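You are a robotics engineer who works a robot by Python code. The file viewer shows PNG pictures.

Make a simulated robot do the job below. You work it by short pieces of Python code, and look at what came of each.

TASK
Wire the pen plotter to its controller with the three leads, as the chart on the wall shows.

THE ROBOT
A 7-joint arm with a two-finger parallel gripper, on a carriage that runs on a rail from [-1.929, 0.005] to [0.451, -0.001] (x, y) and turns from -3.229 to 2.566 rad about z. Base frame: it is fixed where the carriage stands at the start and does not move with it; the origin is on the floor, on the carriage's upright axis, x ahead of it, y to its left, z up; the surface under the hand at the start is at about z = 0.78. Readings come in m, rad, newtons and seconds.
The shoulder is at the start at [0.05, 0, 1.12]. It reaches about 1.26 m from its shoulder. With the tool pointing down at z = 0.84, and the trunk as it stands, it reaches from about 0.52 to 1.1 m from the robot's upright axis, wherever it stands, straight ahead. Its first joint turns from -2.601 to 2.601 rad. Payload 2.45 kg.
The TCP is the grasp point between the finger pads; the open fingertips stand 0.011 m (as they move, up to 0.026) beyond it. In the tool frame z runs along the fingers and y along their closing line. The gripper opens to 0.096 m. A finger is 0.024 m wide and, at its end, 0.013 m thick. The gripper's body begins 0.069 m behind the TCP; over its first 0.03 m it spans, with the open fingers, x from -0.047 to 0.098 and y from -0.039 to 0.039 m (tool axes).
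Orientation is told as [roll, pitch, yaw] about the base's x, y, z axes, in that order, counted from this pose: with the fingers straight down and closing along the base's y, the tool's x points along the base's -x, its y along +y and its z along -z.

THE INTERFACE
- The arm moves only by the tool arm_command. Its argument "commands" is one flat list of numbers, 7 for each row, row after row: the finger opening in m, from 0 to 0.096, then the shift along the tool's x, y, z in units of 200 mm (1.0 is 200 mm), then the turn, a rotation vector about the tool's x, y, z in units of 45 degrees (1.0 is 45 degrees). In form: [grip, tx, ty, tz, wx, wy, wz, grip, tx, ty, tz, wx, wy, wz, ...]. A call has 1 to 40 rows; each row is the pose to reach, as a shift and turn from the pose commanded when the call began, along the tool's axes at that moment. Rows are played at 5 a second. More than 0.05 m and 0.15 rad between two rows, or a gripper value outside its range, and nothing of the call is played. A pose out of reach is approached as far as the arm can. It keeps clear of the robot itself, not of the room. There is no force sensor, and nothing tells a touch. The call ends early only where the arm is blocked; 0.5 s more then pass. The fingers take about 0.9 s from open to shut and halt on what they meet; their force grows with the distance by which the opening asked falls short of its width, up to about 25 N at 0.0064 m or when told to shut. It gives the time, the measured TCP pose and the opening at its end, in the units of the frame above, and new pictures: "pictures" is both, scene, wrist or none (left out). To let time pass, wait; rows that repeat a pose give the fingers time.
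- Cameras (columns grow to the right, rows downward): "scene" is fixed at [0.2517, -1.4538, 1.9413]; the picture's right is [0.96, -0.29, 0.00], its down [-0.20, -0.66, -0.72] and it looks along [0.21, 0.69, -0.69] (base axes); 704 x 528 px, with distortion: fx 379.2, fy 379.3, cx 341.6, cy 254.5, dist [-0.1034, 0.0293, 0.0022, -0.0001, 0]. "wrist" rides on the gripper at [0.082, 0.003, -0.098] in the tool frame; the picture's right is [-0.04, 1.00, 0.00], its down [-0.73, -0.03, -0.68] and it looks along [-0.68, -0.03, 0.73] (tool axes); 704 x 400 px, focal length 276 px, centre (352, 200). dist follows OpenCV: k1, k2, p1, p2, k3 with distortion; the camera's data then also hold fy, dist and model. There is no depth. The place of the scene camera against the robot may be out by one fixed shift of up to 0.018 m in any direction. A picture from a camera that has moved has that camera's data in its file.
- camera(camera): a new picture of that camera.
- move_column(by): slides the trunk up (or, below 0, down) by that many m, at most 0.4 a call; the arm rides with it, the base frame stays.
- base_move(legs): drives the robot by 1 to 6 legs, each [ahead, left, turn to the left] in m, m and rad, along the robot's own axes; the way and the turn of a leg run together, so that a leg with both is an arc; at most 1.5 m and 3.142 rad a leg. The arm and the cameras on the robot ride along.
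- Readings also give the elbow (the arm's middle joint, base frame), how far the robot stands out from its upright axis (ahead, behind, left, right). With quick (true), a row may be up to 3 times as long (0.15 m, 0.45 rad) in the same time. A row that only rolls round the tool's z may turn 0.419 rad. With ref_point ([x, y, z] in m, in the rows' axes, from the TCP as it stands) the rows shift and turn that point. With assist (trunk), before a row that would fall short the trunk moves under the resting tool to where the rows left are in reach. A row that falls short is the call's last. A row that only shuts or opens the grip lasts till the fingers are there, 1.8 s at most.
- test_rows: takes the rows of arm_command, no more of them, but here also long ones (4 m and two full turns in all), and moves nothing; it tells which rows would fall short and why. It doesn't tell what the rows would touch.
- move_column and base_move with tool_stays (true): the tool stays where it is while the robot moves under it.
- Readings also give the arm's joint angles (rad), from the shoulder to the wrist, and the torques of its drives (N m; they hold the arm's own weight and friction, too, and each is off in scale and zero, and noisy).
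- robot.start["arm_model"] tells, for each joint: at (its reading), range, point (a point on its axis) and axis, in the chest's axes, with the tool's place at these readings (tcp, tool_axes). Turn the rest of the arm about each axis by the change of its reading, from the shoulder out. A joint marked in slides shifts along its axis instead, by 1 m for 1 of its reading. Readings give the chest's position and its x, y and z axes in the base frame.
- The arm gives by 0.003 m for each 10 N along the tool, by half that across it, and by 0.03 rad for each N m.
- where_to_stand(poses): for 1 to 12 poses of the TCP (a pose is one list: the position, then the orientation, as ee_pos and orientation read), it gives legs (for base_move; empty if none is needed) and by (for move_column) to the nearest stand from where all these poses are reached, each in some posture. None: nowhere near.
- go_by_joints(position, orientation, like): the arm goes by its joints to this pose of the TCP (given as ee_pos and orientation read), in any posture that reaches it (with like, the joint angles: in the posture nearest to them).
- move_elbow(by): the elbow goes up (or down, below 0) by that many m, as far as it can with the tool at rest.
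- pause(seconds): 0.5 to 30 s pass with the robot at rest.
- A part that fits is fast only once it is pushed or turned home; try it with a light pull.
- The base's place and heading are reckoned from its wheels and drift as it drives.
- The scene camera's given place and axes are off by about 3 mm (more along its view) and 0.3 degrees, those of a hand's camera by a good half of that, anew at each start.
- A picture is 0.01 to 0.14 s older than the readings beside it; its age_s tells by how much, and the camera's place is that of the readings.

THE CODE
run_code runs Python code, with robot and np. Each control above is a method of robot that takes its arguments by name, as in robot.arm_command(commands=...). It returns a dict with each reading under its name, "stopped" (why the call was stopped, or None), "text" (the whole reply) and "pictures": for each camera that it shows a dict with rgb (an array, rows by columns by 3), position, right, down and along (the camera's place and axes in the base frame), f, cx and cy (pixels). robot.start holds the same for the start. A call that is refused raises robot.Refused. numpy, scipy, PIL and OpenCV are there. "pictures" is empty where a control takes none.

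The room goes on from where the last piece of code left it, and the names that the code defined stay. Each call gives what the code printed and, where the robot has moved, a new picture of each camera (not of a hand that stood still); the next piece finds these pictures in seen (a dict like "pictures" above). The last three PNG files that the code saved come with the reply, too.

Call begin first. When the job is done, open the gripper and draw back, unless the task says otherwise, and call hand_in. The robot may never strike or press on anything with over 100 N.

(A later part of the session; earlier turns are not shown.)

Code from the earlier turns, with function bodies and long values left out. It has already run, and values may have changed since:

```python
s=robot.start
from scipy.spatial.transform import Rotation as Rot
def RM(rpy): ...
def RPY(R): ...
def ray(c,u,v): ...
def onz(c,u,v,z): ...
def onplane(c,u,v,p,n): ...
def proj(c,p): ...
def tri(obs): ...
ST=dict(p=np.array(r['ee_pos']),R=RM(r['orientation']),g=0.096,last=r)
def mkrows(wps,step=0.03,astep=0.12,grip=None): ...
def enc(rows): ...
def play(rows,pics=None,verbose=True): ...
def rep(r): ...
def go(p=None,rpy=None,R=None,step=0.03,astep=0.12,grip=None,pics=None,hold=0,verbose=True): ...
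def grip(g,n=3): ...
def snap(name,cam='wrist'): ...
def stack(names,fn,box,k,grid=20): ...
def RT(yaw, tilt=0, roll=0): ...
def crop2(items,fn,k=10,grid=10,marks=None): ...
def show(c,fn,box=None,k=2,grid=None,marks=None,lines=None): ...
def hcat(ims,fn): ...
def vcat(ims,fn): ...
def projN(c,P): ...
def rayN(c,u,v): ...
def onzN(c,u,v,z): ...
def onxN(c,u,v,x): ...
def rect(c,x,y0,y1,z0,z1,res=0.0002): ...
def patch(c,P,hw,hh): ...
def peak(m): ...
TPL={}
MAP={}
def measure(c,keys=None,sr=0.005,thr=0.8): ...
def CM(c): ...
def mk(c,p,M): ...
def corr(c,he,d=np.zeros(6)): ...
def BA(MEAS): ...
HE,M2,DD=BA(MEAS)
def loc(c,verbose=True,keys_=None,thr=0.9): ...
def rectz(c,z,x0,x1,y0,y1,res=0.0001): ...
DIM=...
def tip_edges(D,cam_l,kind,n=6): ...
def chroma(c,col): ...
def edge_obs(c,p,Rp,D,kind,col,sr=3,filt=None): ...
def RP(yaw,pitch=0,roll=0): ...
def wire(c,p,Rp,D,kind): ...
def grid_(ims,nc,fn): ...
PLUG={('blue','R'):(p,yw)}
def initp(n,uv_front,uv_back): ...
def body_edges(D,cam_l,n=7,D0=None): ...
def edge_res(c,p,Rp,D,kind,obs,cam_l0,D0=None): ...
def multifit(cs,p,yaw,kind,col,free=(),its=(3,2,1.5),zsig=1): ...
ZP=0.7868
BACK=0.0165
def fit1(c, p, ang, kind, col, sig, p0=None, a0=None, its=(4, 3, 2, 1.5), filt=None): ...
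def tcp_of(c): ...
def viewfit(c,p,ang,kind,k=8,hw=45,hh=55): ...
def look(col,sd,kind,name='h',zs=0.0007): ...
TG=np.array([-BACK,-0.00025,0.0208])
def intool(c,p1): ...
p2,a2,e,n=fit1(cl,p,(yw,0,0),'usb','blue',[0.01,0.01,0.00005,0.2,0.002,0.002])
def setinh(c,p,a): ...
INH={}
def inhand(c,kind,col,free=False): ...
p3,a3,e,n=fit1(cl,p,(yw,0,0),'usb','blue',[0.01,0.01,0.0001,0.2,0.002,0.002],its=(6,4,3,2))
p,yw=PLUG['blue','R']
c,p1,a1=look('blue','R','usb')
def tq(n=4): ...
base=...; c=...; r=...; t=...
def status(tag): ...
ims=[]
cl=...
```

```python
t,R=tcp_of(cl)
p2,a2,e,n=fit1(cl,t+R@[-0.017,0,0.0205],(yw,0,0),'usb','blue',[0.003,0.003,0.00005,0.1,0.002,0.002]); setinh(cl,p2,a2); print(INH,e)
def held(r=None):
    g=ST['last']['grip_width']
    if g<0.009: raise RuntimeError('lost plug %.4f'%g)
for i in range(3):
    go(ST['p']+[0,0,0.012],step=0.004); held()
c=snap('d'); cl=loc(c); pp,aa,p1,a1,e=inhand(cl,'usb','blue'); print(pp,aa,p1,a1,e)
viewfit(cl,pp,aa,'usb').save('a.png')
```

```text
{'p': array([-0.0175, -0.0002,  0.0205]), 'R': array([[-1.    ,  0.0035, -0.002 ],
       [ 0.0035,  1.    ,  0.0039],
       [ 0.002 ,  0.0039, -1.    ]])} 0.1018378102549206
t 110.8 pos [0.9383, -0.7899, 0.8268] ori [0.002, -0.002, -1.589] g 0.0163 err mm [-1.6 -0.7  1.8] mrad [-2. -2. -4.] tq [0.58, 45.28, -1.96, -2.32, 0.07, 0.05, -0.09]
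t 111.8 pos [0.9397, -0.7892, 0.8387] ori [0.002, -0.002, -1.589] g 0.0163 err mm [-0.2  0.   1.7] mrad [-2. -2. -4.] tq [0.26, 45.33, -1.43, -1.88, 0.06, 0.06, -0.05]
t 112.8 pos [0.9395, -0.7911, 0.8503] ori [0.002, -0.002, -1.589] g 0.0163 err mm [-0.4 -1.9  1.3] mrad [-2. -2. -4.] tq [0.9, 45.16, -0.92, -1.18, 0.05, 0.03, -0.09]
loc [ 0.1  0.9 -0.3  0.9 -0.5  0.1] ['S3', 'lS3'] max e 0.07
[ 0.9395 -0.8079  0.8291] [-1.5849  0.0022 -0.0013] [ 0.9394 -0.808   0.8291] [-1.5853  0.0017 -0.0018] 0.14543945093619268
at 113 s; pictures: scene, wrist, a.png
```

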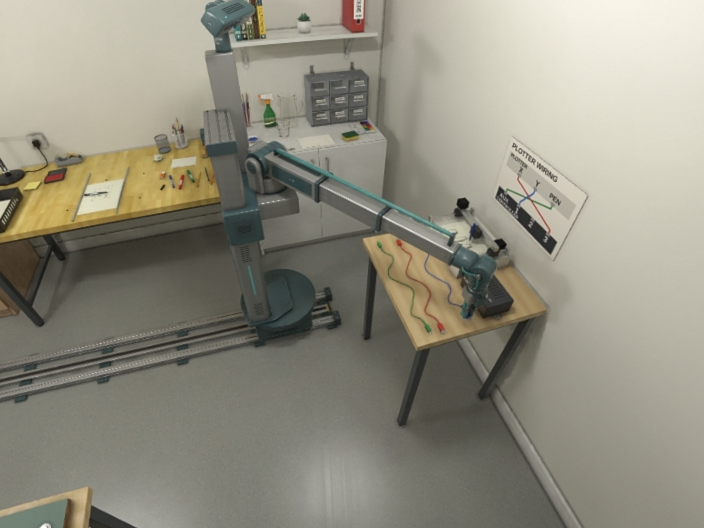

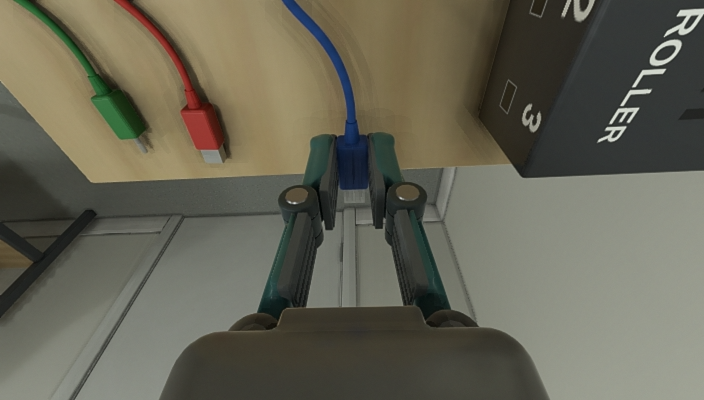

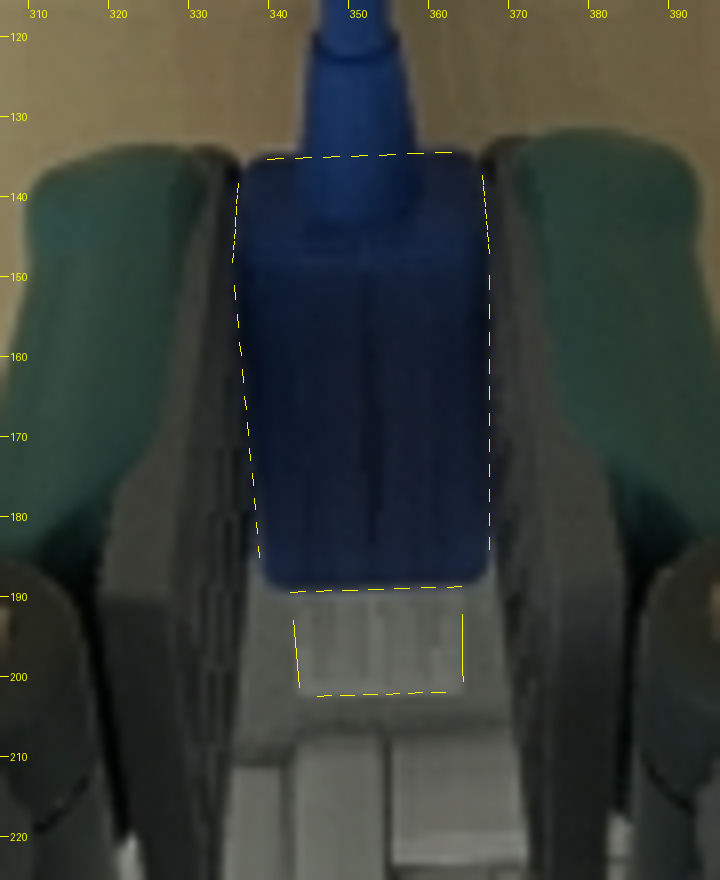

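```python
go([0.935,-0.745,0.85],R=RT(-0.8),step=0.008,astep=0.08); held()
go([0.935,-0.695,0.845],R=RT(0),step=0.008,astep=0.08); held()
go([0.971,-0.6867,0.830],step=0.006,hold=3); held()
c=snap('i0'); cl=loc(c)
pp,aa,p1,a1,e=inhand(cl,'usb','blue'); print(pp,aa,p1,a1,e)
hcat([viewfit(cl,pp,aa,'usb',hh=70),viewfit(cl,p1,a1,'usb',hh=70)],'a.png')
```

```text
t 115.3 pos [0.9339, -0.7461, 0.8527] ori [-0.002, 0.002, -0.803] g 0.0163 err mm [-1.1 -1.1  2.7] mrad [ 0.  3. -3.] tq [0.74, 43.61, -1.24, -1.71, 0.14, 0.13, -0.14]
t 117.8 pos [0.9335, -0.6956, 0.8459] ori [-0.003, 0.0, -0.005] g 0.0163 err mm [-1.5 -0.6  0.9] mrad [-3.  0. -5.] tq [0.29, 40.73, -1.42, -1.91, 0.09, 0.08, -0.13]
t 119.9 pos [0.9696, -0.6876, 0.8311] ori [-0.004, -0.002, -0.008] g 0.0163 err mm [-1.4 -0.9  1.1] mrad [-4. -2. -8.] tq [0.67, 42.15, -1.99, -2.37, 0.03, 0.09, -0.1]
loc [-0.6  0.4 -0.4  2.   0.2  0.1] ['PEN', 'lPEN', 'S1', 'lS1', 'S3', 'lS3'] max e 0.07
[ 0.9871 -0.6884  0.8106] [-0.0028  0.0006 -0.0074] [ 0.9873 -0.6885  0.8106] [-0.011   0.0001 -0.0064] 0.10835529353357533
at 120 s; pictures: scene, wrist, a.png
```

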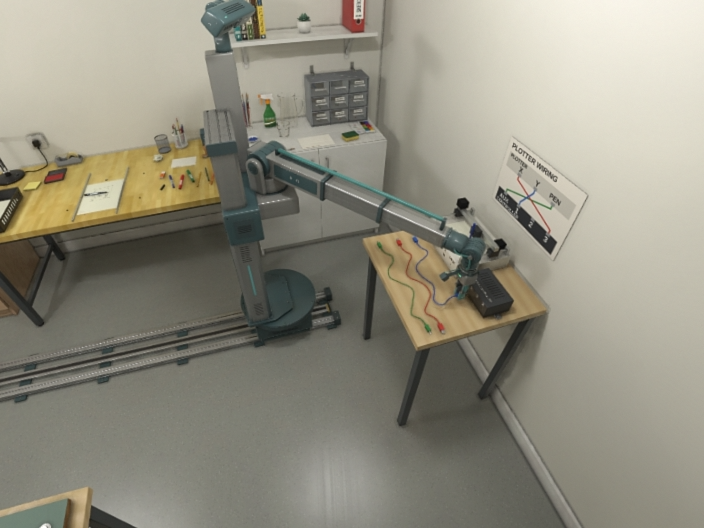

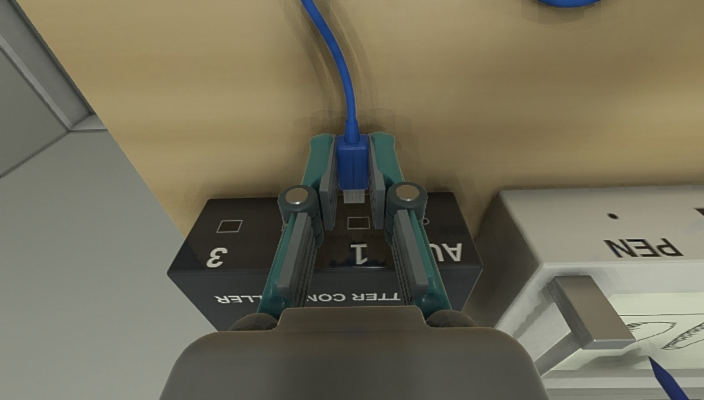

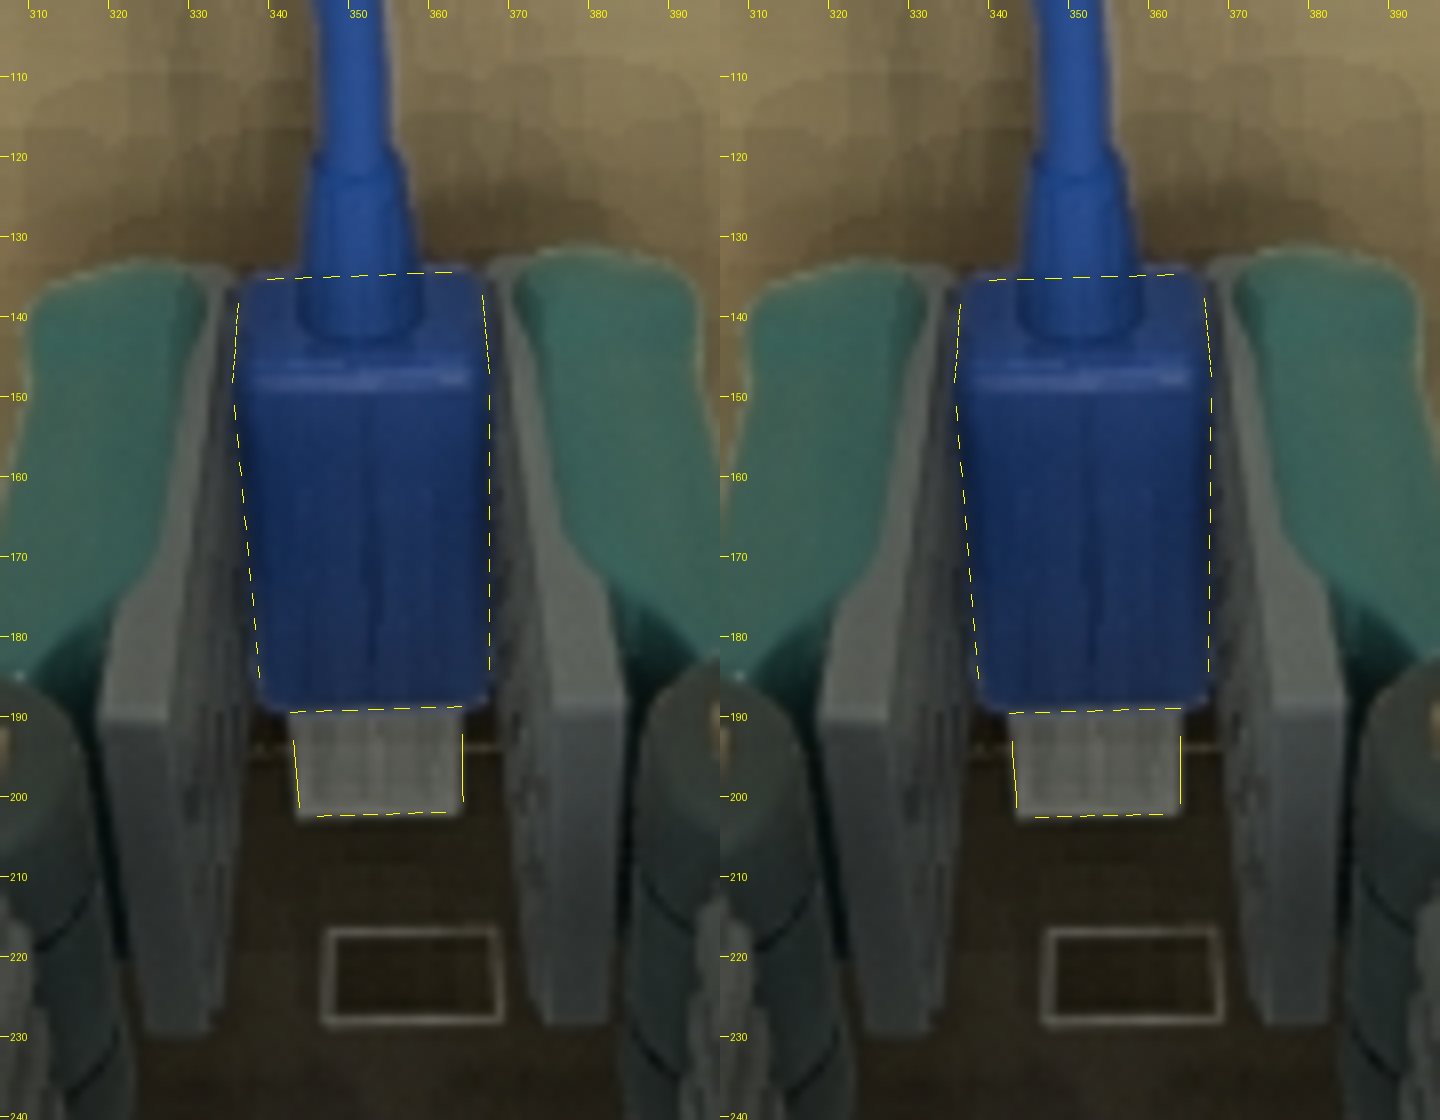

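```python
AM=s['arm_model']
def fkJ(q,tip=np.zeros(3)):
    pts=[np.array(x,float) for x in AM['point']]; ax=[np.array(x,float)/np.linalg.norm(x) for x in AM['axis']]
    t=np.array(AM['tcp'],float); Rt=np.array(AM['tool_axes'],float).T
    for i in range(7):
        d=q[i]-AM['at'][i]
        if AM['slides'][i]:
            for j in range(i+1,7): pts[j]=pts[j]+ax[i]*d
            t=t+ax[i]*d
        else:
            M=Rot.from_rotvec(ax[i]*d).as_matrix()
            for j in range(i+1,7): pts[j]=pts[i]+M@(pts[j]-pts[i]); ax[j]=M@ax[j]
            t=pts[i]+M@(t-pts[i]); Rt=M@Rt
    P=t+Rt@tip
    J=np.array([ax[i] if AM['slides'][i] else np.cross(ax[i],P-pts[i]) for i in range(7)])
    return t,Rt,J
SIG=np.array([0.3,0.35,0.25,0.25,0.04,0.05,0.04])
def torq(n=2):
    T=[ST['last']['joint torques']]
    for k in range(n):
        ST['last']=robot.pause(seconds=0.5); T.append(ST['last']['joint torques'])
    return np.mean(T,0)
def force(T,T0):
    J=fkJ(ST['last']['joint angles'],np.array([-0.02,0,0.0205]))[2]
    return np.linalg.lstsq(J/SIG[:,None],(T-T0)/SIG,rcond=None)[0]
def tipstate(sock,kind,col,name='i'):
    c=snap(name); near=[k for k in TPL if k!=sock]
    cl=loc(c,verbose=False,keys_=list(TPL) if ST['p'][0]<0.982 else near)
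    pp,aa,p1,a1,e=inhand(cl,kind,col)
    tip=pp+RP(*aa)@[TIPL[kind],0,0]
    return cl,tip-MAP[sock],aa,(p1-pp),(a1-aa)
TIPL=dict(usb=0.012,pin=0.014)
def servo(sock,kind,col,gap,tol=0.00035,n=6,dz=0,dy=0):
    for i in range(n):
        cl,d,aa,dp,da=tipstate(sock,kind,col)
        e=np.array([-gap,dy,dz])-d
        print(i,'tip-sock mm',np.round(d*1000,2),'ang mrad',np.round(aa*1000),'slip',np.round(dp*1000,2),np.round(da*1000),'n',cl['n'])
        if abs(e[1])<tol and abs(e[2])<tol and abs(e[0])<0.0012 and np.abs(aa).max()<0.012: return cl,d
        if i==n-1: break
        R=ST['R']
        if np.abs(aa).max()>0.006:
            dR=RP(*aa).T; R=dR@ST['R']; off=ST['R']@(INH['p']+[-TIPL[kind],0,0]); e=e-(dR@off-off)
        go(ST['p']+e*[1,0.9,0.9] if i else ST['p']+e,R=R,step=0.005,hold=3,verbose=False); held()
    return cl,d
def sockview(cl,sock,kind,k=10):
    t,R=tcp_of(cl); pp=t+R@INH['p']; Rp=R@INH['R']
    u,v=projN(cl,pp+Rp@[0.005,0,0])
    return show(cl,None,(int(u)-35,int(v)-45,int(u)+35,int(v)+40),k,10,lines=wire(cl,pp,Rp,DIM[kind],kind),marks=[projN(cl,MAP[sock])])
cl,d=servo('S1','usb','blue',0.008)
cl,d=servo('S1','usb','blue',0.003)
sockview(cl,'S1','usb').save('a.png')
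```

```text
0 tip-sock mm [-20.98  -1.73   0.1 ] ang mrad [-3.  1. -7.] slip [ 0.14 -0.09 -0.01] [-8. -0.  0.] n 6
1 tip-sock mm [-7.32  0.82  0.04] ang mrad [ 6. -2.  1.] slip [ 0.16 -0.07 -0.  ] [-7. -0.  1.] n 5
2 tip-sock mm [-7.68 -0.2  -0.01] ang mrad [ 6. -1.  1.] slip [ 0.22 -0.05  0.  ] [-6. -0.  1.] n 4
0 tip-sock mm [-7.68 -0.2  -0.  ] ang mrad [ 6. -1.  1.] slip [ 0.21 -0.05  0.  ] [-6. -0.  1.] n 4
1 tip-sock mm [-3.43 -0.38 -0.03] ang mrad [ 6. -2.  1.] slip [ 0.18 -0.08 -0.01] [-7. -0.  1.] n 4
2 tip-sock mm [-3.52 -0.4  -0.05] ang mrad [ 6. -2.  1.] slip [ 0.2  -0.1  -0.01] [-8. -0.  1.] n 4
3 tip-sock mm [-2.29  0.08  0.63] ang mrad [ 6. -3.  1.] slip [ 0.19 -0.13 -0.01] [-10.  -0.   0.] n 4
4 tip-sock mm [-3.26  0.26  0.44] ang mrad [ 6. -1.  1.] slip [ 0.18 -0.02 -0.01] [-5. -0.  1.] n 4
5 tip-sock mm [-3.24  0.04 -0.66] ang mrad [-3. -1.  1.] slip [ 0.17 -0.04 -0.01] [-5. -0.  1.] n 4
at 127 s; pictures: scene, wrist, a.png
```

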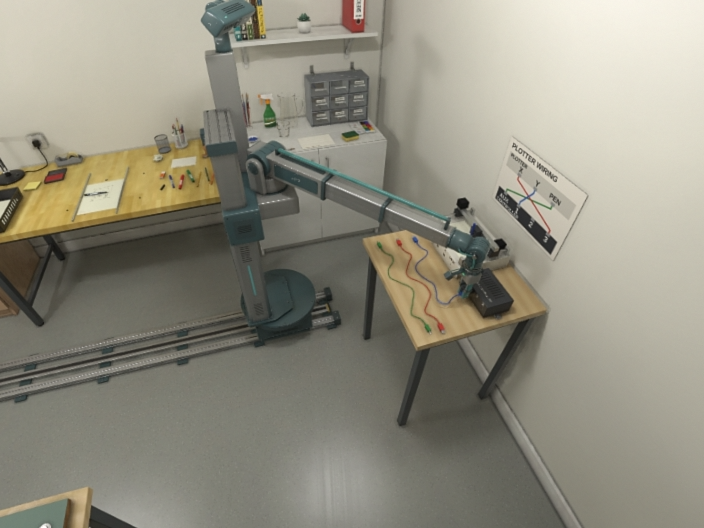

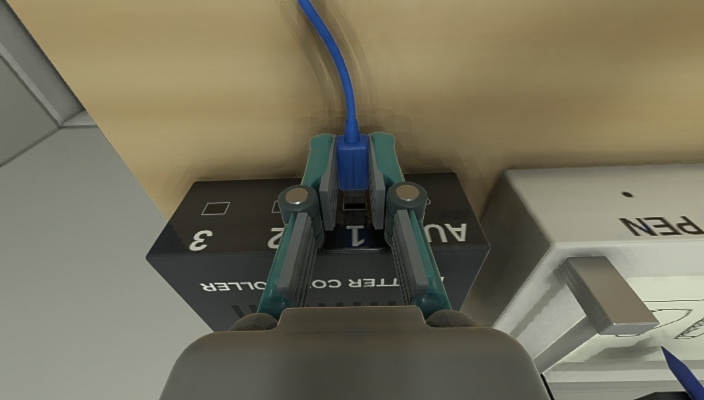

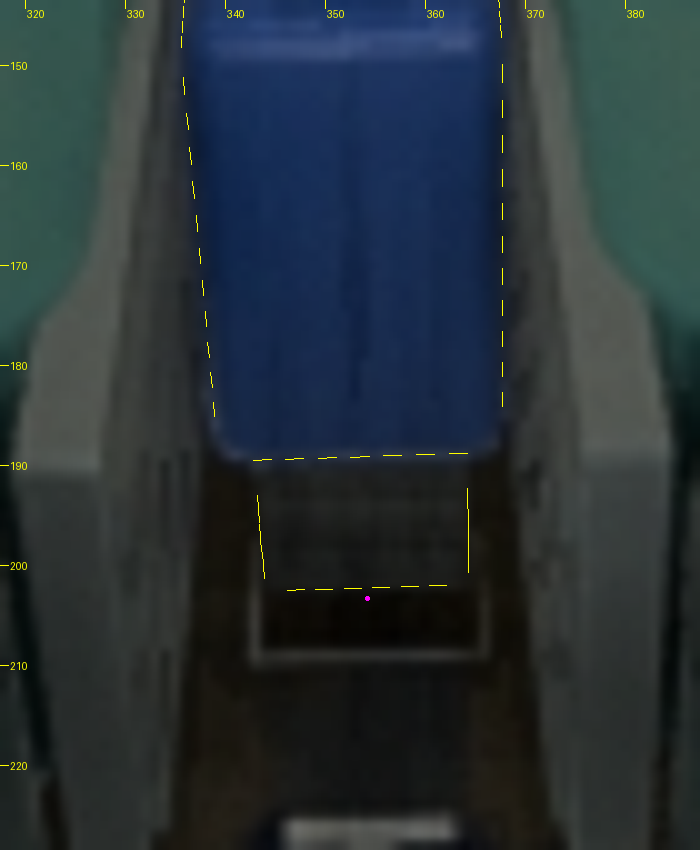

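```python
def step_in(sock,kind,col,dx,dy=0,dz=0):
    go(ST['p']+[dx,dy,dz],step=0.002,hold=2,verbose=False); held()
    T=torq(1); F=force(T,FS['T0'])
    cl,d,aa,dp,da=tipstate(sock,kind,col)
    print('cmd',ST['p'],'tip-sock',np.round(d*1000,2),'ang',np.round(aa*1000),'slip',np.round(dp*1000,2),'F',np.round(F,1),'n',cl['n'])
    return cl,d,F,dp
FS={}
FS['T0']=torq(3)
cl,d,F,dp=step_in('S1','usb','blue',0.0015,0,0.0005)
for i in range(5):
    cl,d,F,dp=step_in('S1','usb','blue',0.0015)
    if np.linalg.norm(F)>8: break
sockview(cl,'S1','usb').save('a.png')
```

```text
cmd [ 0.99   -0.6852  0.8295] tip-sock [-0.83  0.33 -0.68] ang [-3. -3.  1.] slip [ 0.17 -0.17 -0.01] F [ 0.1 -0.2  0.1] n 4
cmd [ 0.9915 -0.6852  0.8295] tip-sock [0.14 0.01 0.27] ang [-3. -1.  1.] slip [ 0.28 -0.1  -0.  ] F [-0.  -0.   0.1] n 4
cmd [ 0.993  -0.6852  0.8295] tip-sock [ 1.97  0.18 -0.4 ] ang [-3. -1.  1.] slip [ 0.09 -0.07 -0.01] F [1.7 0.6 1.9] n 5
cmd [ 0.9945 -0.6852  0.8295] tip-sock [ 2.65  0.03 -0.43] ang [-3.  0.  1.] slip [ 0.19  0.01 -0.01] F [ 2.7 -0.3  0.4] n 5
cmd [ 0.996  -0.6852  0.8295] tip-sock [ 3.51  0.05 -0.44] ang [-3.  1.  0.] slip [ 0.09 -0.11 -0.01] F [4.1 0.7 0.7] n 4
cmd [ 0.9975 -0.6852  0.8295] tip-sock [ 5.74  0.17 -0.45] ang [-3.  0.  0.] slip [ 0.16 -0.08 -0.01] F [3.3 0.9 0.7] n 5
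at 136 s; pictures: scene, wrist, a.png
```

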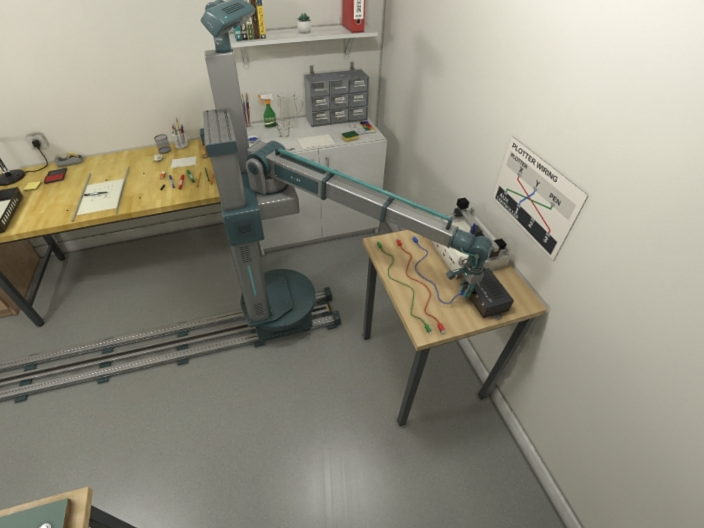

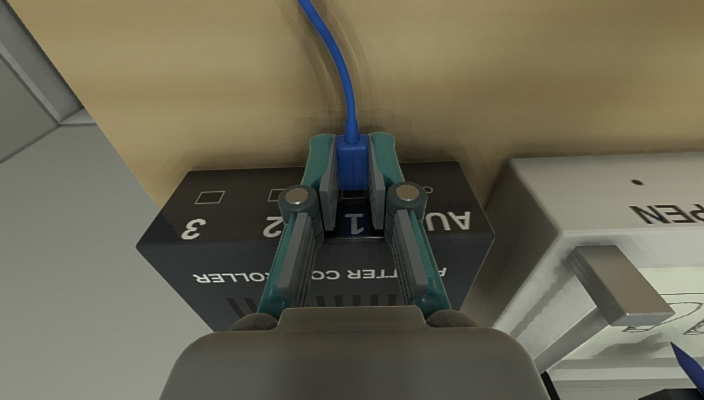

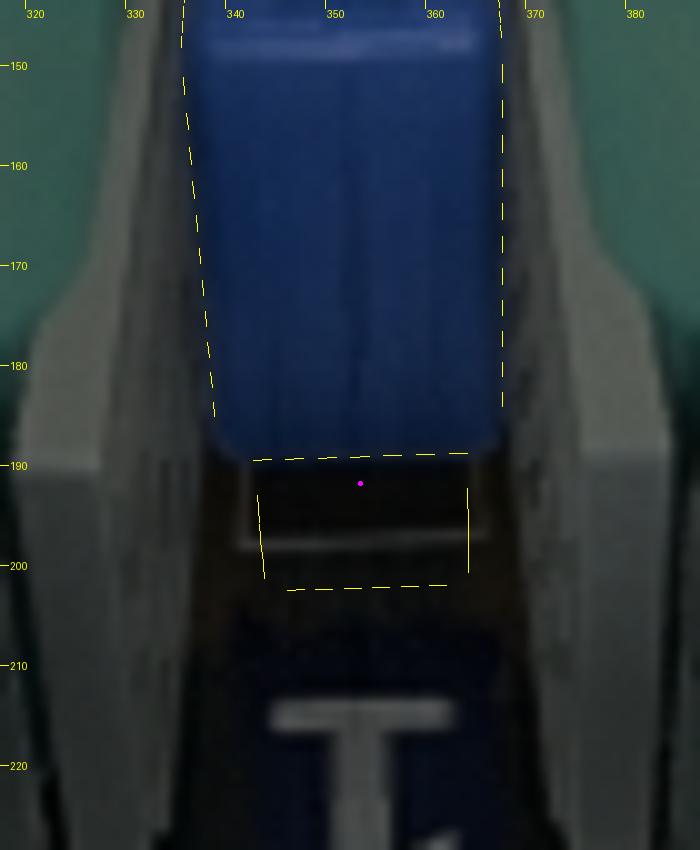

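```python
for i in range(8):
    cl,d,F,dp=step_in('S1','usb','blue',0.0015 if d[0]<0.009 else 0.001,0,np.clip(F[2],-3,3)*-0.0001)
    if np.linalg.norm(F)>13 or abs(dp[0])>0.001: break
sockview(cl,'S1','usb').save('a.png')
```

```text
cmd [ 0.999  -0.6852  0.8294] tip-sock [ 6.16  0.21 -0.45] ang [-4.  3.  0.] slip [ 0.17 -0.13 -0.  ] F [5.  0.9 0.8] n 5
cmd [ 1.0005 -0.6852  0.8293] tip-sock [ 6.71  0.19 -0.45] ang [-3.  4.  1.] slip [ 0.16 -0.11 -0.01] F [6.7 0.7 1. ] n 5
cmd [ 1.002  -0.6852  0.8292] tip-sock [ 7.31  0.14 -0.45] ang [-3.  7.  2.] slip [ 0.18 -0.1  -0.01] F [8.4 0.2 1.6] n 5
cmd [ 1.0035 -0.6852  0.8291] tip-sock [ 8.04  0.08 -0.49] ang [-5.  7.  1.] slip [ 0.15 -0.1  -0.01] F [10.7  1.6 -0.5] n 5
cmd [ 1.005  -0.6852  0.8291] tip-sock [ 8.34  0.07 -0.43] ang [-5.  9.  1.] slip [ 0.18 -0.09 -0.02] F [11.7  1.7  1.8] n 5
cmd [ 1.0065 -0.6852  0.8289] tip-sock [11.62  0.11 -0.5 ] ang [-4.  5.  1.] slip [-0.09 -0.09 -0.02] F [ 9.1  1.3 -0.8] n 6
cmd [ 1.0075 -0.6852  0.829 ] tip-sock [12.15  0.11 -0.48] ang [-5.  7.  0.] slip [ 0.14 -0.12 -0.01] F [9.2 1.8 1.6] n 6
cmd [ 1.0085 -0.6852  0.8289] tip-sock [12.42  0.12 -0.54] ang [-4.  8.  1.] slip [ 0.1  -0.09 -0.01] F [11.4  1.5 -0.3] n 6
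at 145 s; pictures: scene, wrist, a.png
```

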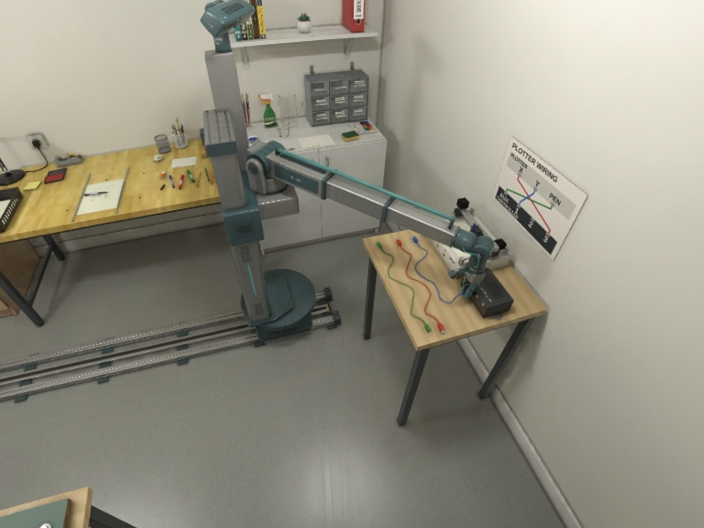

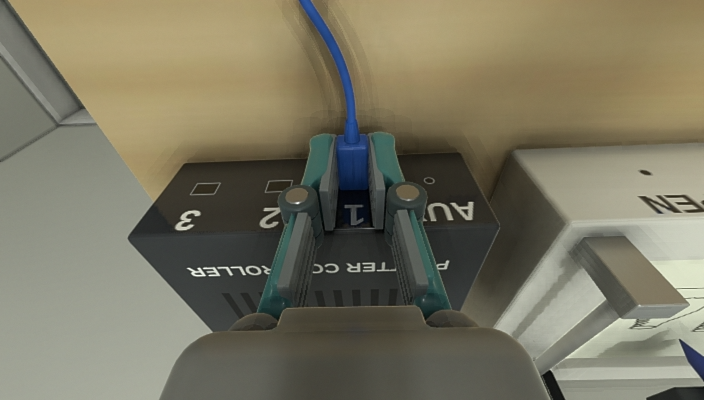

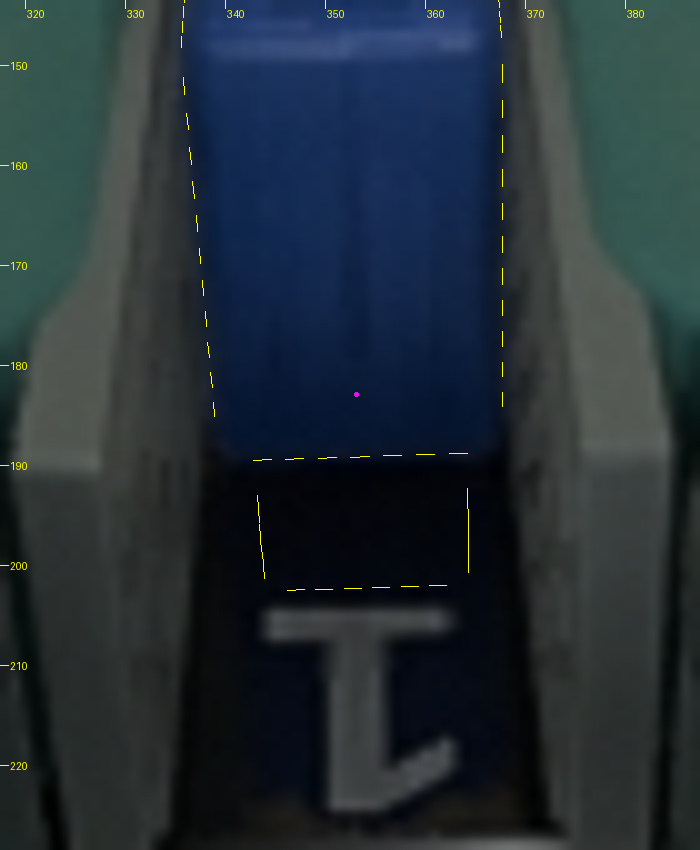

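```python
for i in range(2):
    cl,d,F,dp=step_in('S1','usb','blue',0.0012)
print('back')
cl,d,F,dp=step_in('S1','usb','blue',-0.005)
for i in range(6):
    cl,d,F,dp=step_in('S1','usb','blue',-0.001)
    if F[0]<-3: break
```

```text
cmd [ 1.0097 -0.6852  0.8289] tip-sock [12.47  0.12 -0.54] ang [-4.  9.  2.] slip [ 0.11 -0.09 -0.02] F [13.7  1.3  0. ] n 6
cmd [ 1.0109 -0.6852  0.8289] tip-sock [12.48  0.11 -0.54] ang [-3. 11.  3.] slip [ 0.1  -0.05 -0.01] F [15.6  0.8  0.5] n 6
back
cmd [ 1.0059 -0.6852  0.8289] tip-sock [12.51  0.1  -0.52] ang [-2.  4.  1.] slip [ 0.1  -0.05 -0.02] F [ 7.4  0.4 -0.6] n 6
cmd [ 1.0049 -0.6852  0.8289] tip-sock [12.5   0.11 -0.52] ang [-1.  4.  2.] slip [ 0.08 -0.04 -0.01] F [ 3.  -0.6 -1.4] n 6
cmd [ 1.0039 -0.6852  0.8289] tip-sock [12.5   0.1  -0.52] ang [-2.  2.  1.] slip [ 0.11 -0.06 -0.01] F [ 0.8  0.1 -2.6] n 6
cmd [ 1.0029 -0.6852  0.8289] tip-sock [12.5   0.11 -0.51] ang [-2. -1.  0.] slip [ 0.1  -0.06 -0.01] F [-1.9  0.9 -3.6] n 6
cmd [ 1.0019 -0.6852  0.8289] tip-sock [12.5   0.1  -0.51] ang [-2. -1.  0.] slip [ 0.12 -0.07 -0.02] F [-2.   0.7 -3.6] n 6
cmd [ 1.0009 -0.6852  0.8289] tip-sock [12.5  0.1 -0.5] ang [-3. -3. -1.] slip [ 0.1  -0.07 -0.01] F [-3.9  1.4 -4.1] n 6
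at 155 s; pictures: scene, wrist
```

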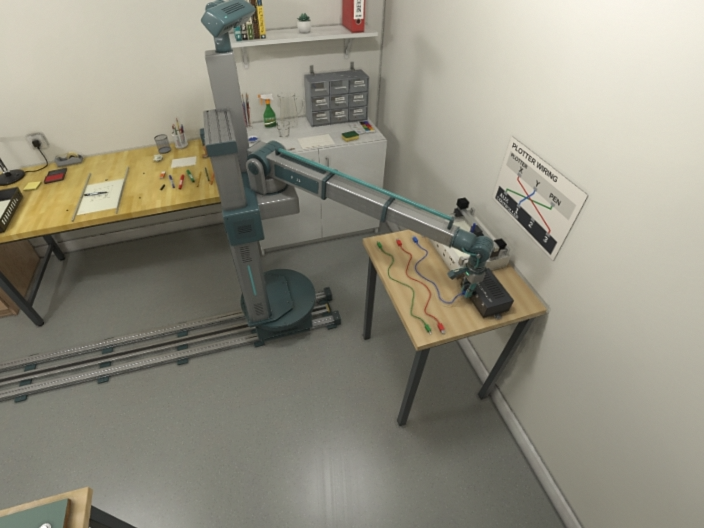

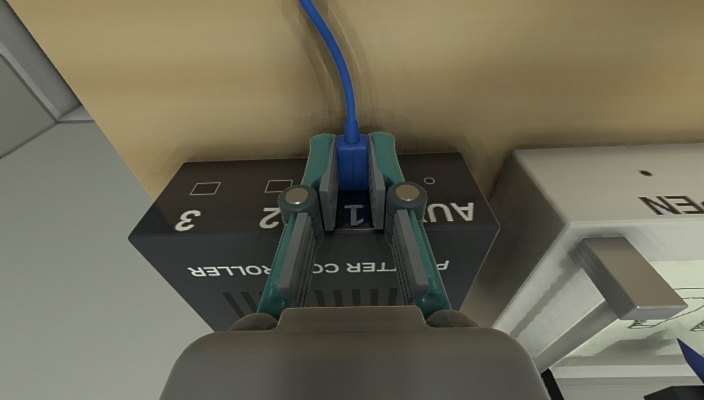

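```python
cl,d,F,dp=step_in('S1','usb','blue',0.0025,0,0.0006)
def release(sock,kind,col,g=0.030):
    grip(g,3)
    go(ST['p']+[-0.004,0,0.004],step=0.003,verbose=False)
    go(ST['p']+[-0.008,0,0.028],step=0.008,hold=2,verbose=False)
    c=snap('rel'+sock); cl=loc(c,keys_=[k for k in TPL if k!=sock])
    p1,a1,e,n=fit1(cl,MAP[sock],(0,0,0),kind,col,[0.003,0.003,0.00005,0.05,0.002,0.002],its=(3,2),filt=lambda q,tag:tag[0]=='b')
    print('plug front - socket mm',np.round((p1-MAP[sock])*1000,2),a1,e,n)
    return viewfit(cl,p1,a1,kind)
release('S1','usb','blue').save('a.png')
go([0.95,-0.62,0.90],verbose=False)
go([0.93,-0.42,0.90],hold=2); c=snap('o1'); cl=loc(c); show(c,'b.png')
```

```text
cmd [ 1.0034 -0.6852  0.8295] tip-sock [12.47  0.12 -0.51] ang [-2.  1.  1.] slip [ 0.1  -0.07 -0.01] F [-0.6 -0.1 -0.6] n 6
t 157.8 pos [1.0027, -0.6862, 0.8312] ori [0.005, -0.002, -0.007] g 0.0297 err mm [-0.7 -1.   1.7] mrad [-1. -2. -4.] tq [0.64, 42.72, -1.78, -2.08, 0.04, 0.11, -0.09]
loc [-0.1 -0.2 -0.8  0.1  0.1  0.8] ['PEN', 'lPEN', 'lS1', 'S3', 'lS3'] max e 0.08
plug front - socket mm [-0.02  0.06  0.01] [-0.0096  0.0001 -0.    ] 0.21946270143434177 45
t 162.9 pos [0.9315, -0.4212, 0.9014] ori [0.001, 0.0, -0.003] g 0.0297 err mm [ 1.5 -1.2  1.4] mrad [-5. -0.  0.] tq [0.24, 30.84, 0.21, -0.23, 0.15, 0.02, -0.05]
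loc [-1.  -1.8  0.3 -1.5  0.3  0.6] ['X', 'lX', 'PEN', 'lPEN', 'lAUX', 'lS1'] max e 0.03
at 163 s; pictures: scene, wrist, a.png, b.png
```

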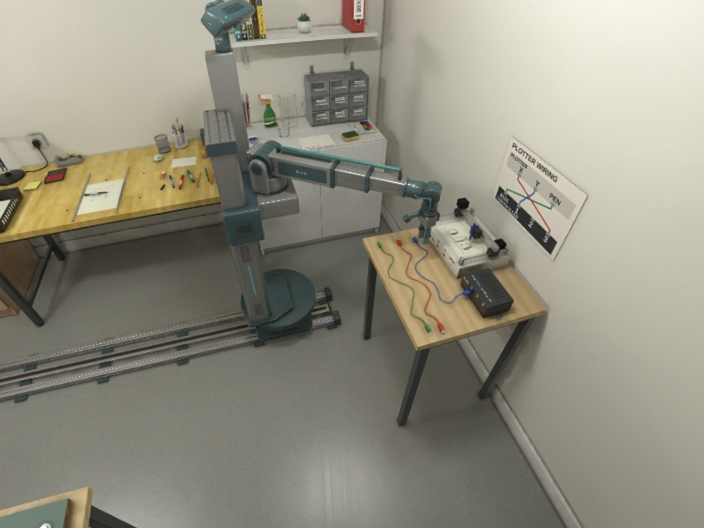

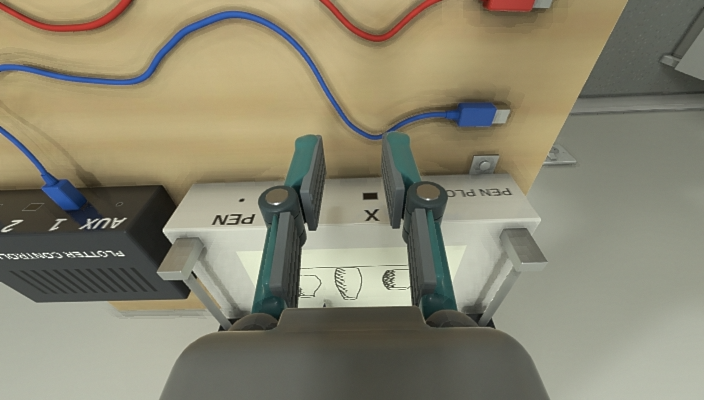

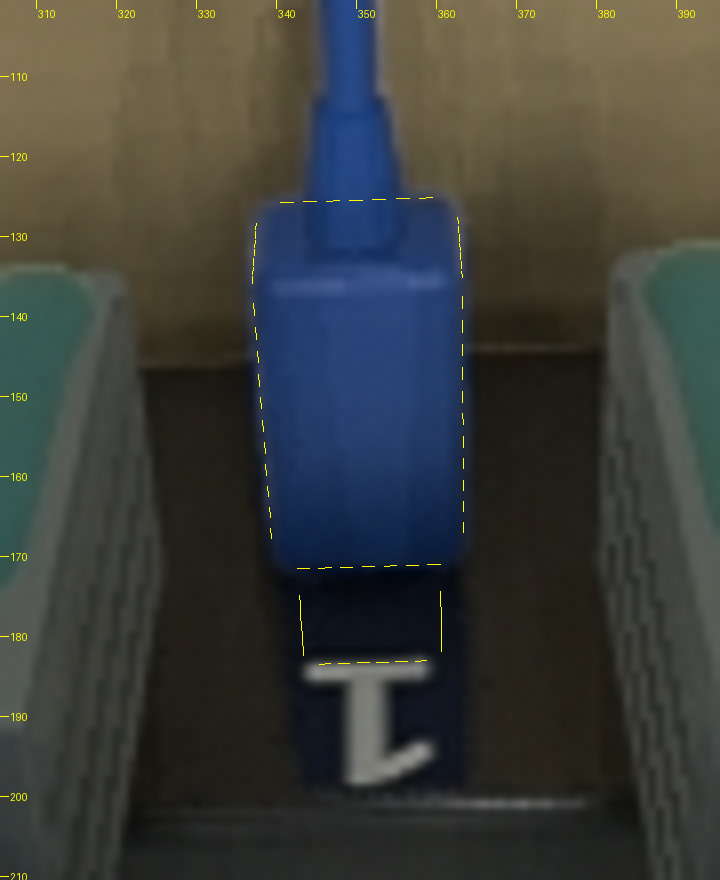

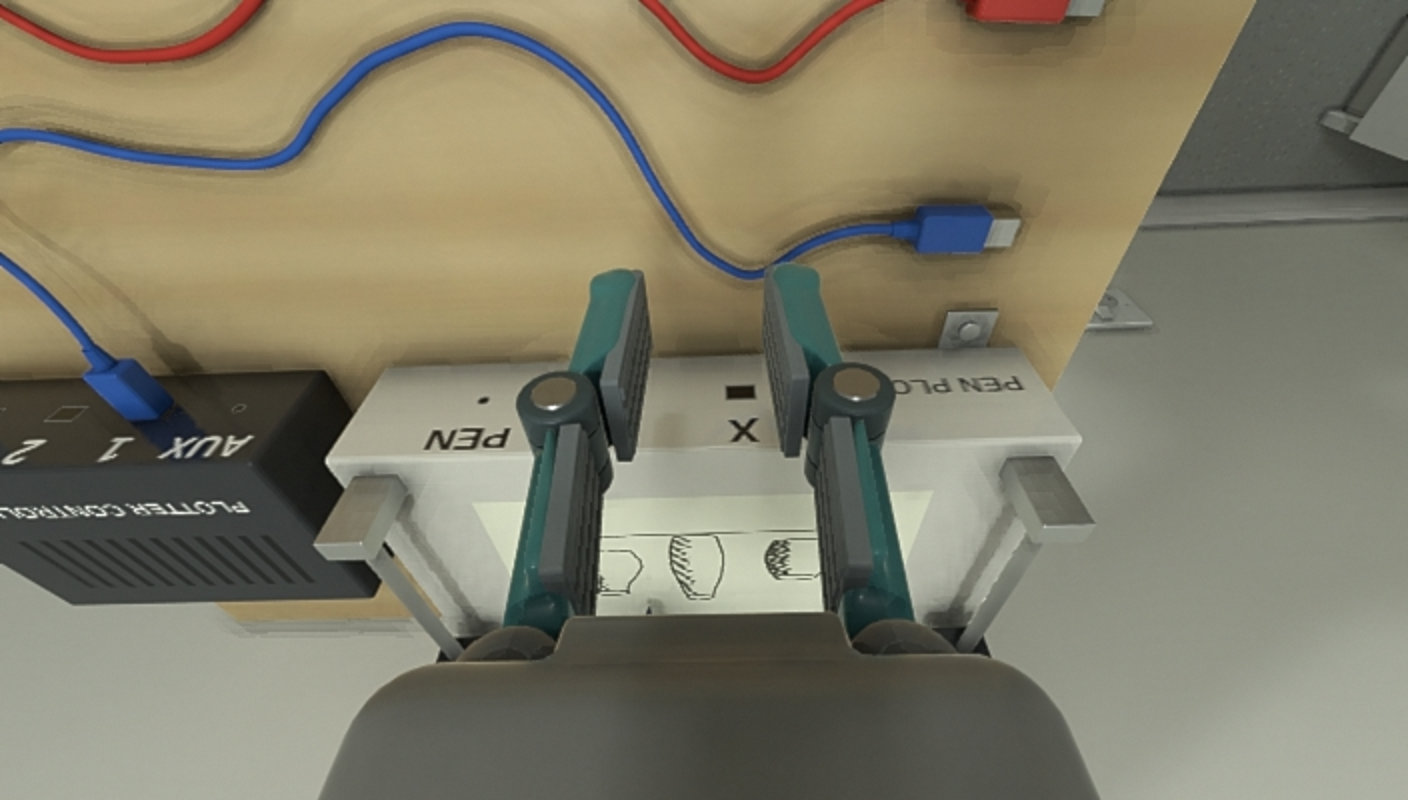

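```python
def refit(cl,col,sd,kind,its=(6,4,3,2),init=None):
    p,yw=init or PLUG[col,sd]
    p3,a3,e,n=fit1(cl,p,(yw,0,0),kind,col,[0.01,0.01,0.00005,0.2,0.002,0.002],p0=[p[0],p[1],ZP],its=its); print('refit',p3,a3,round(e,2),n,'was',p,round(yw,4))
    PLUG[col,sd]=(p3,a3[0]); return viewfit(cl,p3,a3,kind,hw=55,hh=45,k=6)
def relpose(col,sd,kind,name='h'):
    # plug pose in the tool frame, from the known place on the table + picture
    p,yw=PLUG[col,sd]; c=loc(snap(name),verbose=False)
    pf,af,e,n=fit1(c,p,(yw,0,0),kind,col,[0.01,0.01,0.01,0.2,0.002,0.002])
    # point on the same line of sight that is closest to the known place
    dirv=pf-c['position']; dirv/=np.linalg.norm(dirv); pk=pf+dirv*((p-pf)@dirv)
    print('n',c['n'],'size-based',np.round(intool(c,pf)*1000,2),'known-based',np.round(intool(c,pk)*1000,2),'off-ray',np.round((p-pk)*1000,1),'dyaw',round(af[0]-RPY(tcp_of(c)[1])[2],4),'e',round(e,2),'tcp',tcp_of(c)[0],'ee',c['tcp'])
    return c,pf,pk,af
def approach(col,sd,kind,g=0.030,zhi=0.87):
    p,yw=PLUG[col,sd]; t=p-BACK*np.array([np.cos(yw),np.sin(yw),0])
    if abs(ST['g']-g)>0.0035: grip(g)
    go([t[0],t[1],max(zhi,ST['p'][2])],R=RT(yw),verbose=False)
    go([t[0],t[1],0.825],step=0.015,hold=3,verbose=False)
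    c,pf,pk,af=relpose(col,sd,kind)
    d=intool(c,pk)-TG
    dy=af[0]-RPY(tcp_of(c)[1])[2]
    go(ST['p']+ST['R']@(d*[1,1,0]),R=Rot.from_euler('z',dy).as_matrix()@ST['R'],step=0.005,verbose=False)
    go(ST['p']+ST['R']@np.array([0,0,d[2]-0.003]),step=0.004,hold=3,verbose=False)
    c,pf,pk,af=relpose(col,sd,kind)
    return c,pf,pk,af
I1=refit(cl,'blue','L','usb')
c,pf,pk,af=approach('blue','L','usb')
hcat([I1,viewfit(c,pf,af,'usb')],'a.png')
```

```text
refit [ 0.9564 -0.3073  0.7868] [ 1.5315 -0.0002  0.0001] 0.11 62 was [ 0.9564 -0.3069  0.7868] 1.54
n 0 size-based [-17.43  -0.05  37.66] known-based [-19.08  -0.09  39.95] off-ray [1.1 0.1 0.1] dyaw 0.003 e 0.1 tcp [ 0.9545 -0.3263  0.8267] ee [ 0.9543 -0.3244  0.8252]
n 0 size-based [-14.4    0.15  21.84] known-based [-15.39   0.13  23.1 ] off-ray [-0.3  0.3  0.2] dyaw 0.0021 e 0.1 tcp [ 0.9562 -0.3228  0.8098] ee [ 0.9561 -0.3211  0.8099]
at 170 s; pictures: scene, wrist, a.png
```

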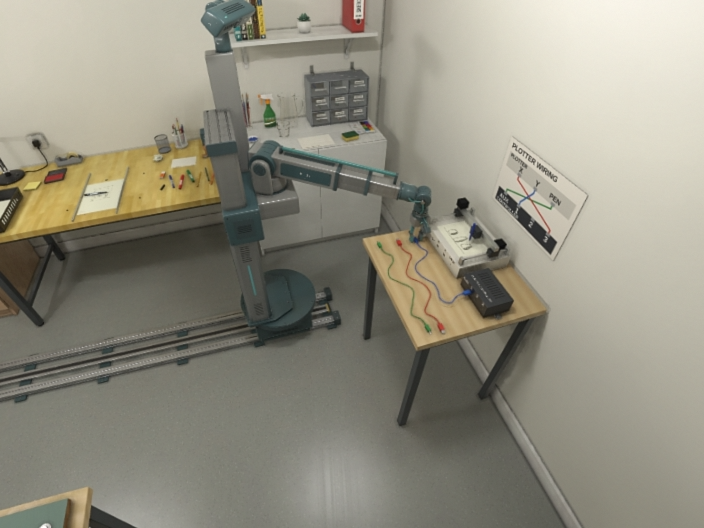

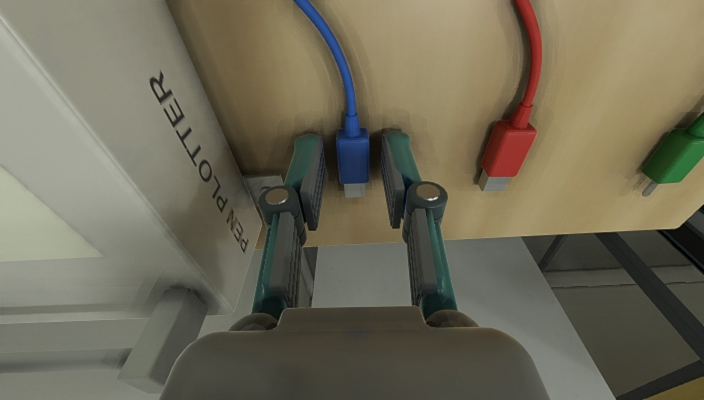

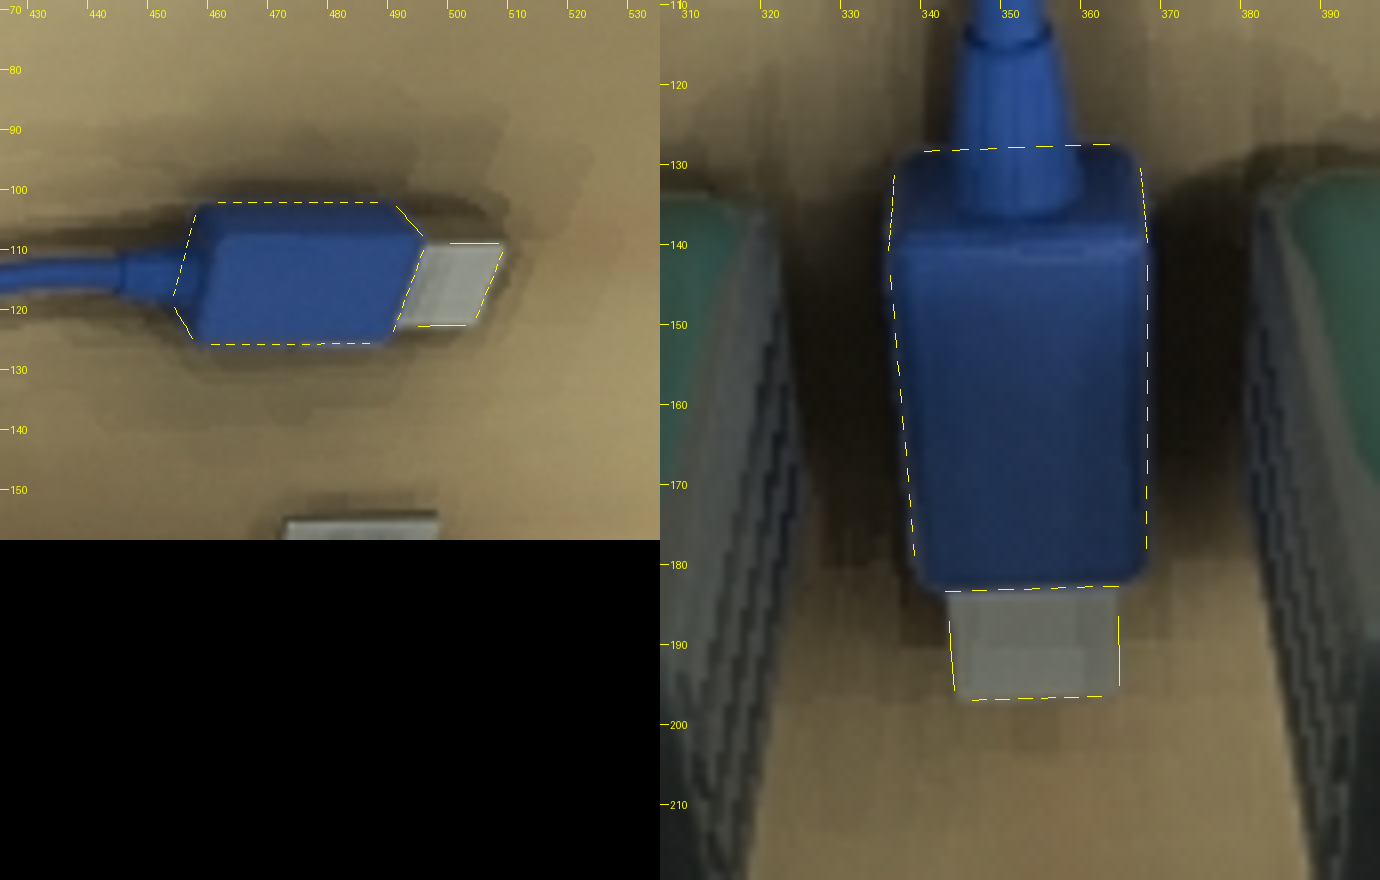

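```python
go(ST['p']+ST['R']@np.array([0.0014,0.0004,0.0019]),step=0.002,hold=3,verbose=False)
c,pf,pk,af=relpose('blue','L','usb')
ZT=0.5*(intool(c,pk)[2]+intool(c,pf)[2]+0.00095); print('ZT',ZT)
def closeon(col,sd,kind,ZT):
    p,yw=PLUG[col,sd]
    grip(0.0,3); ST['last']=robot.pause(seconds=1.0); held()
    c=corr(snap('g1'),HE); t,R=tcp_of(c)
    p0=p.copy(); p0[2]=t[2]-ZT
    p2,a2,e,n=fit1(c,p0,(yw,0,0),kind,col,[0.003,0.003,0.00005,0.1,0.002,0.002]); setinh(c,p2,a2); print(INH['p'],a2,e,ST['last']['joint torques'])
    I=viewfit(c,p2,a2,kind)
    for dz in (0.003,0.007,0.015,0.017):
        go(ST['p']+[0,0,dz],step=0.004,verbose=False); held()
    c=corr(snap('g2'),HE); pp,aa,p1,a1,e=inhand(c,kind,col); print('slip',np.round((p1-pp)*1000,2),np.round((a1-aa)*1000),e,ST['last']['grip_width'])
    hcat([I,viewfit(c,pp,aa,kind)],'a.png')
if 0.0199<ZT<0.022: closeon('blue','L','usb',ZT)
```

```text
n 0 size-based [-15.7   -0.18  19.87] known-based [-16.84  -0.21  21.27] off-ray [0.6 0.9 0.7] dyaw 0.0035 e 0.1 tcp [ 0.955  -0.3249  0.8074] ee [ 0.9542 -0.3234  0.8073]
ZT 0.021042991732938353
t 172.2 pos [0.9542, -0.3233, 0.8072] ori [0.001, 0.003, 1.529] g 0.0162 err mm [-1.1 -0.7  0.3] mrad [-3.  1. -6.] tq [0.66, 30.17, -3.62, -3.99, 0.02, 0.11, -0.08]
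[-0.0168 -0.0002  0.0209] [ 1.5275 -0.0001  0.0002] 0.12687631467222063 [0.44, 30.16, -3.26, -4.11, 0.02, 0.13, -0.09]
slip [ 0.06 -0.    0.  ] [-1. -0.  1.] 0.10021692863591082 0.0162
at 177 s; pictures: scene, wrist, a.png
```

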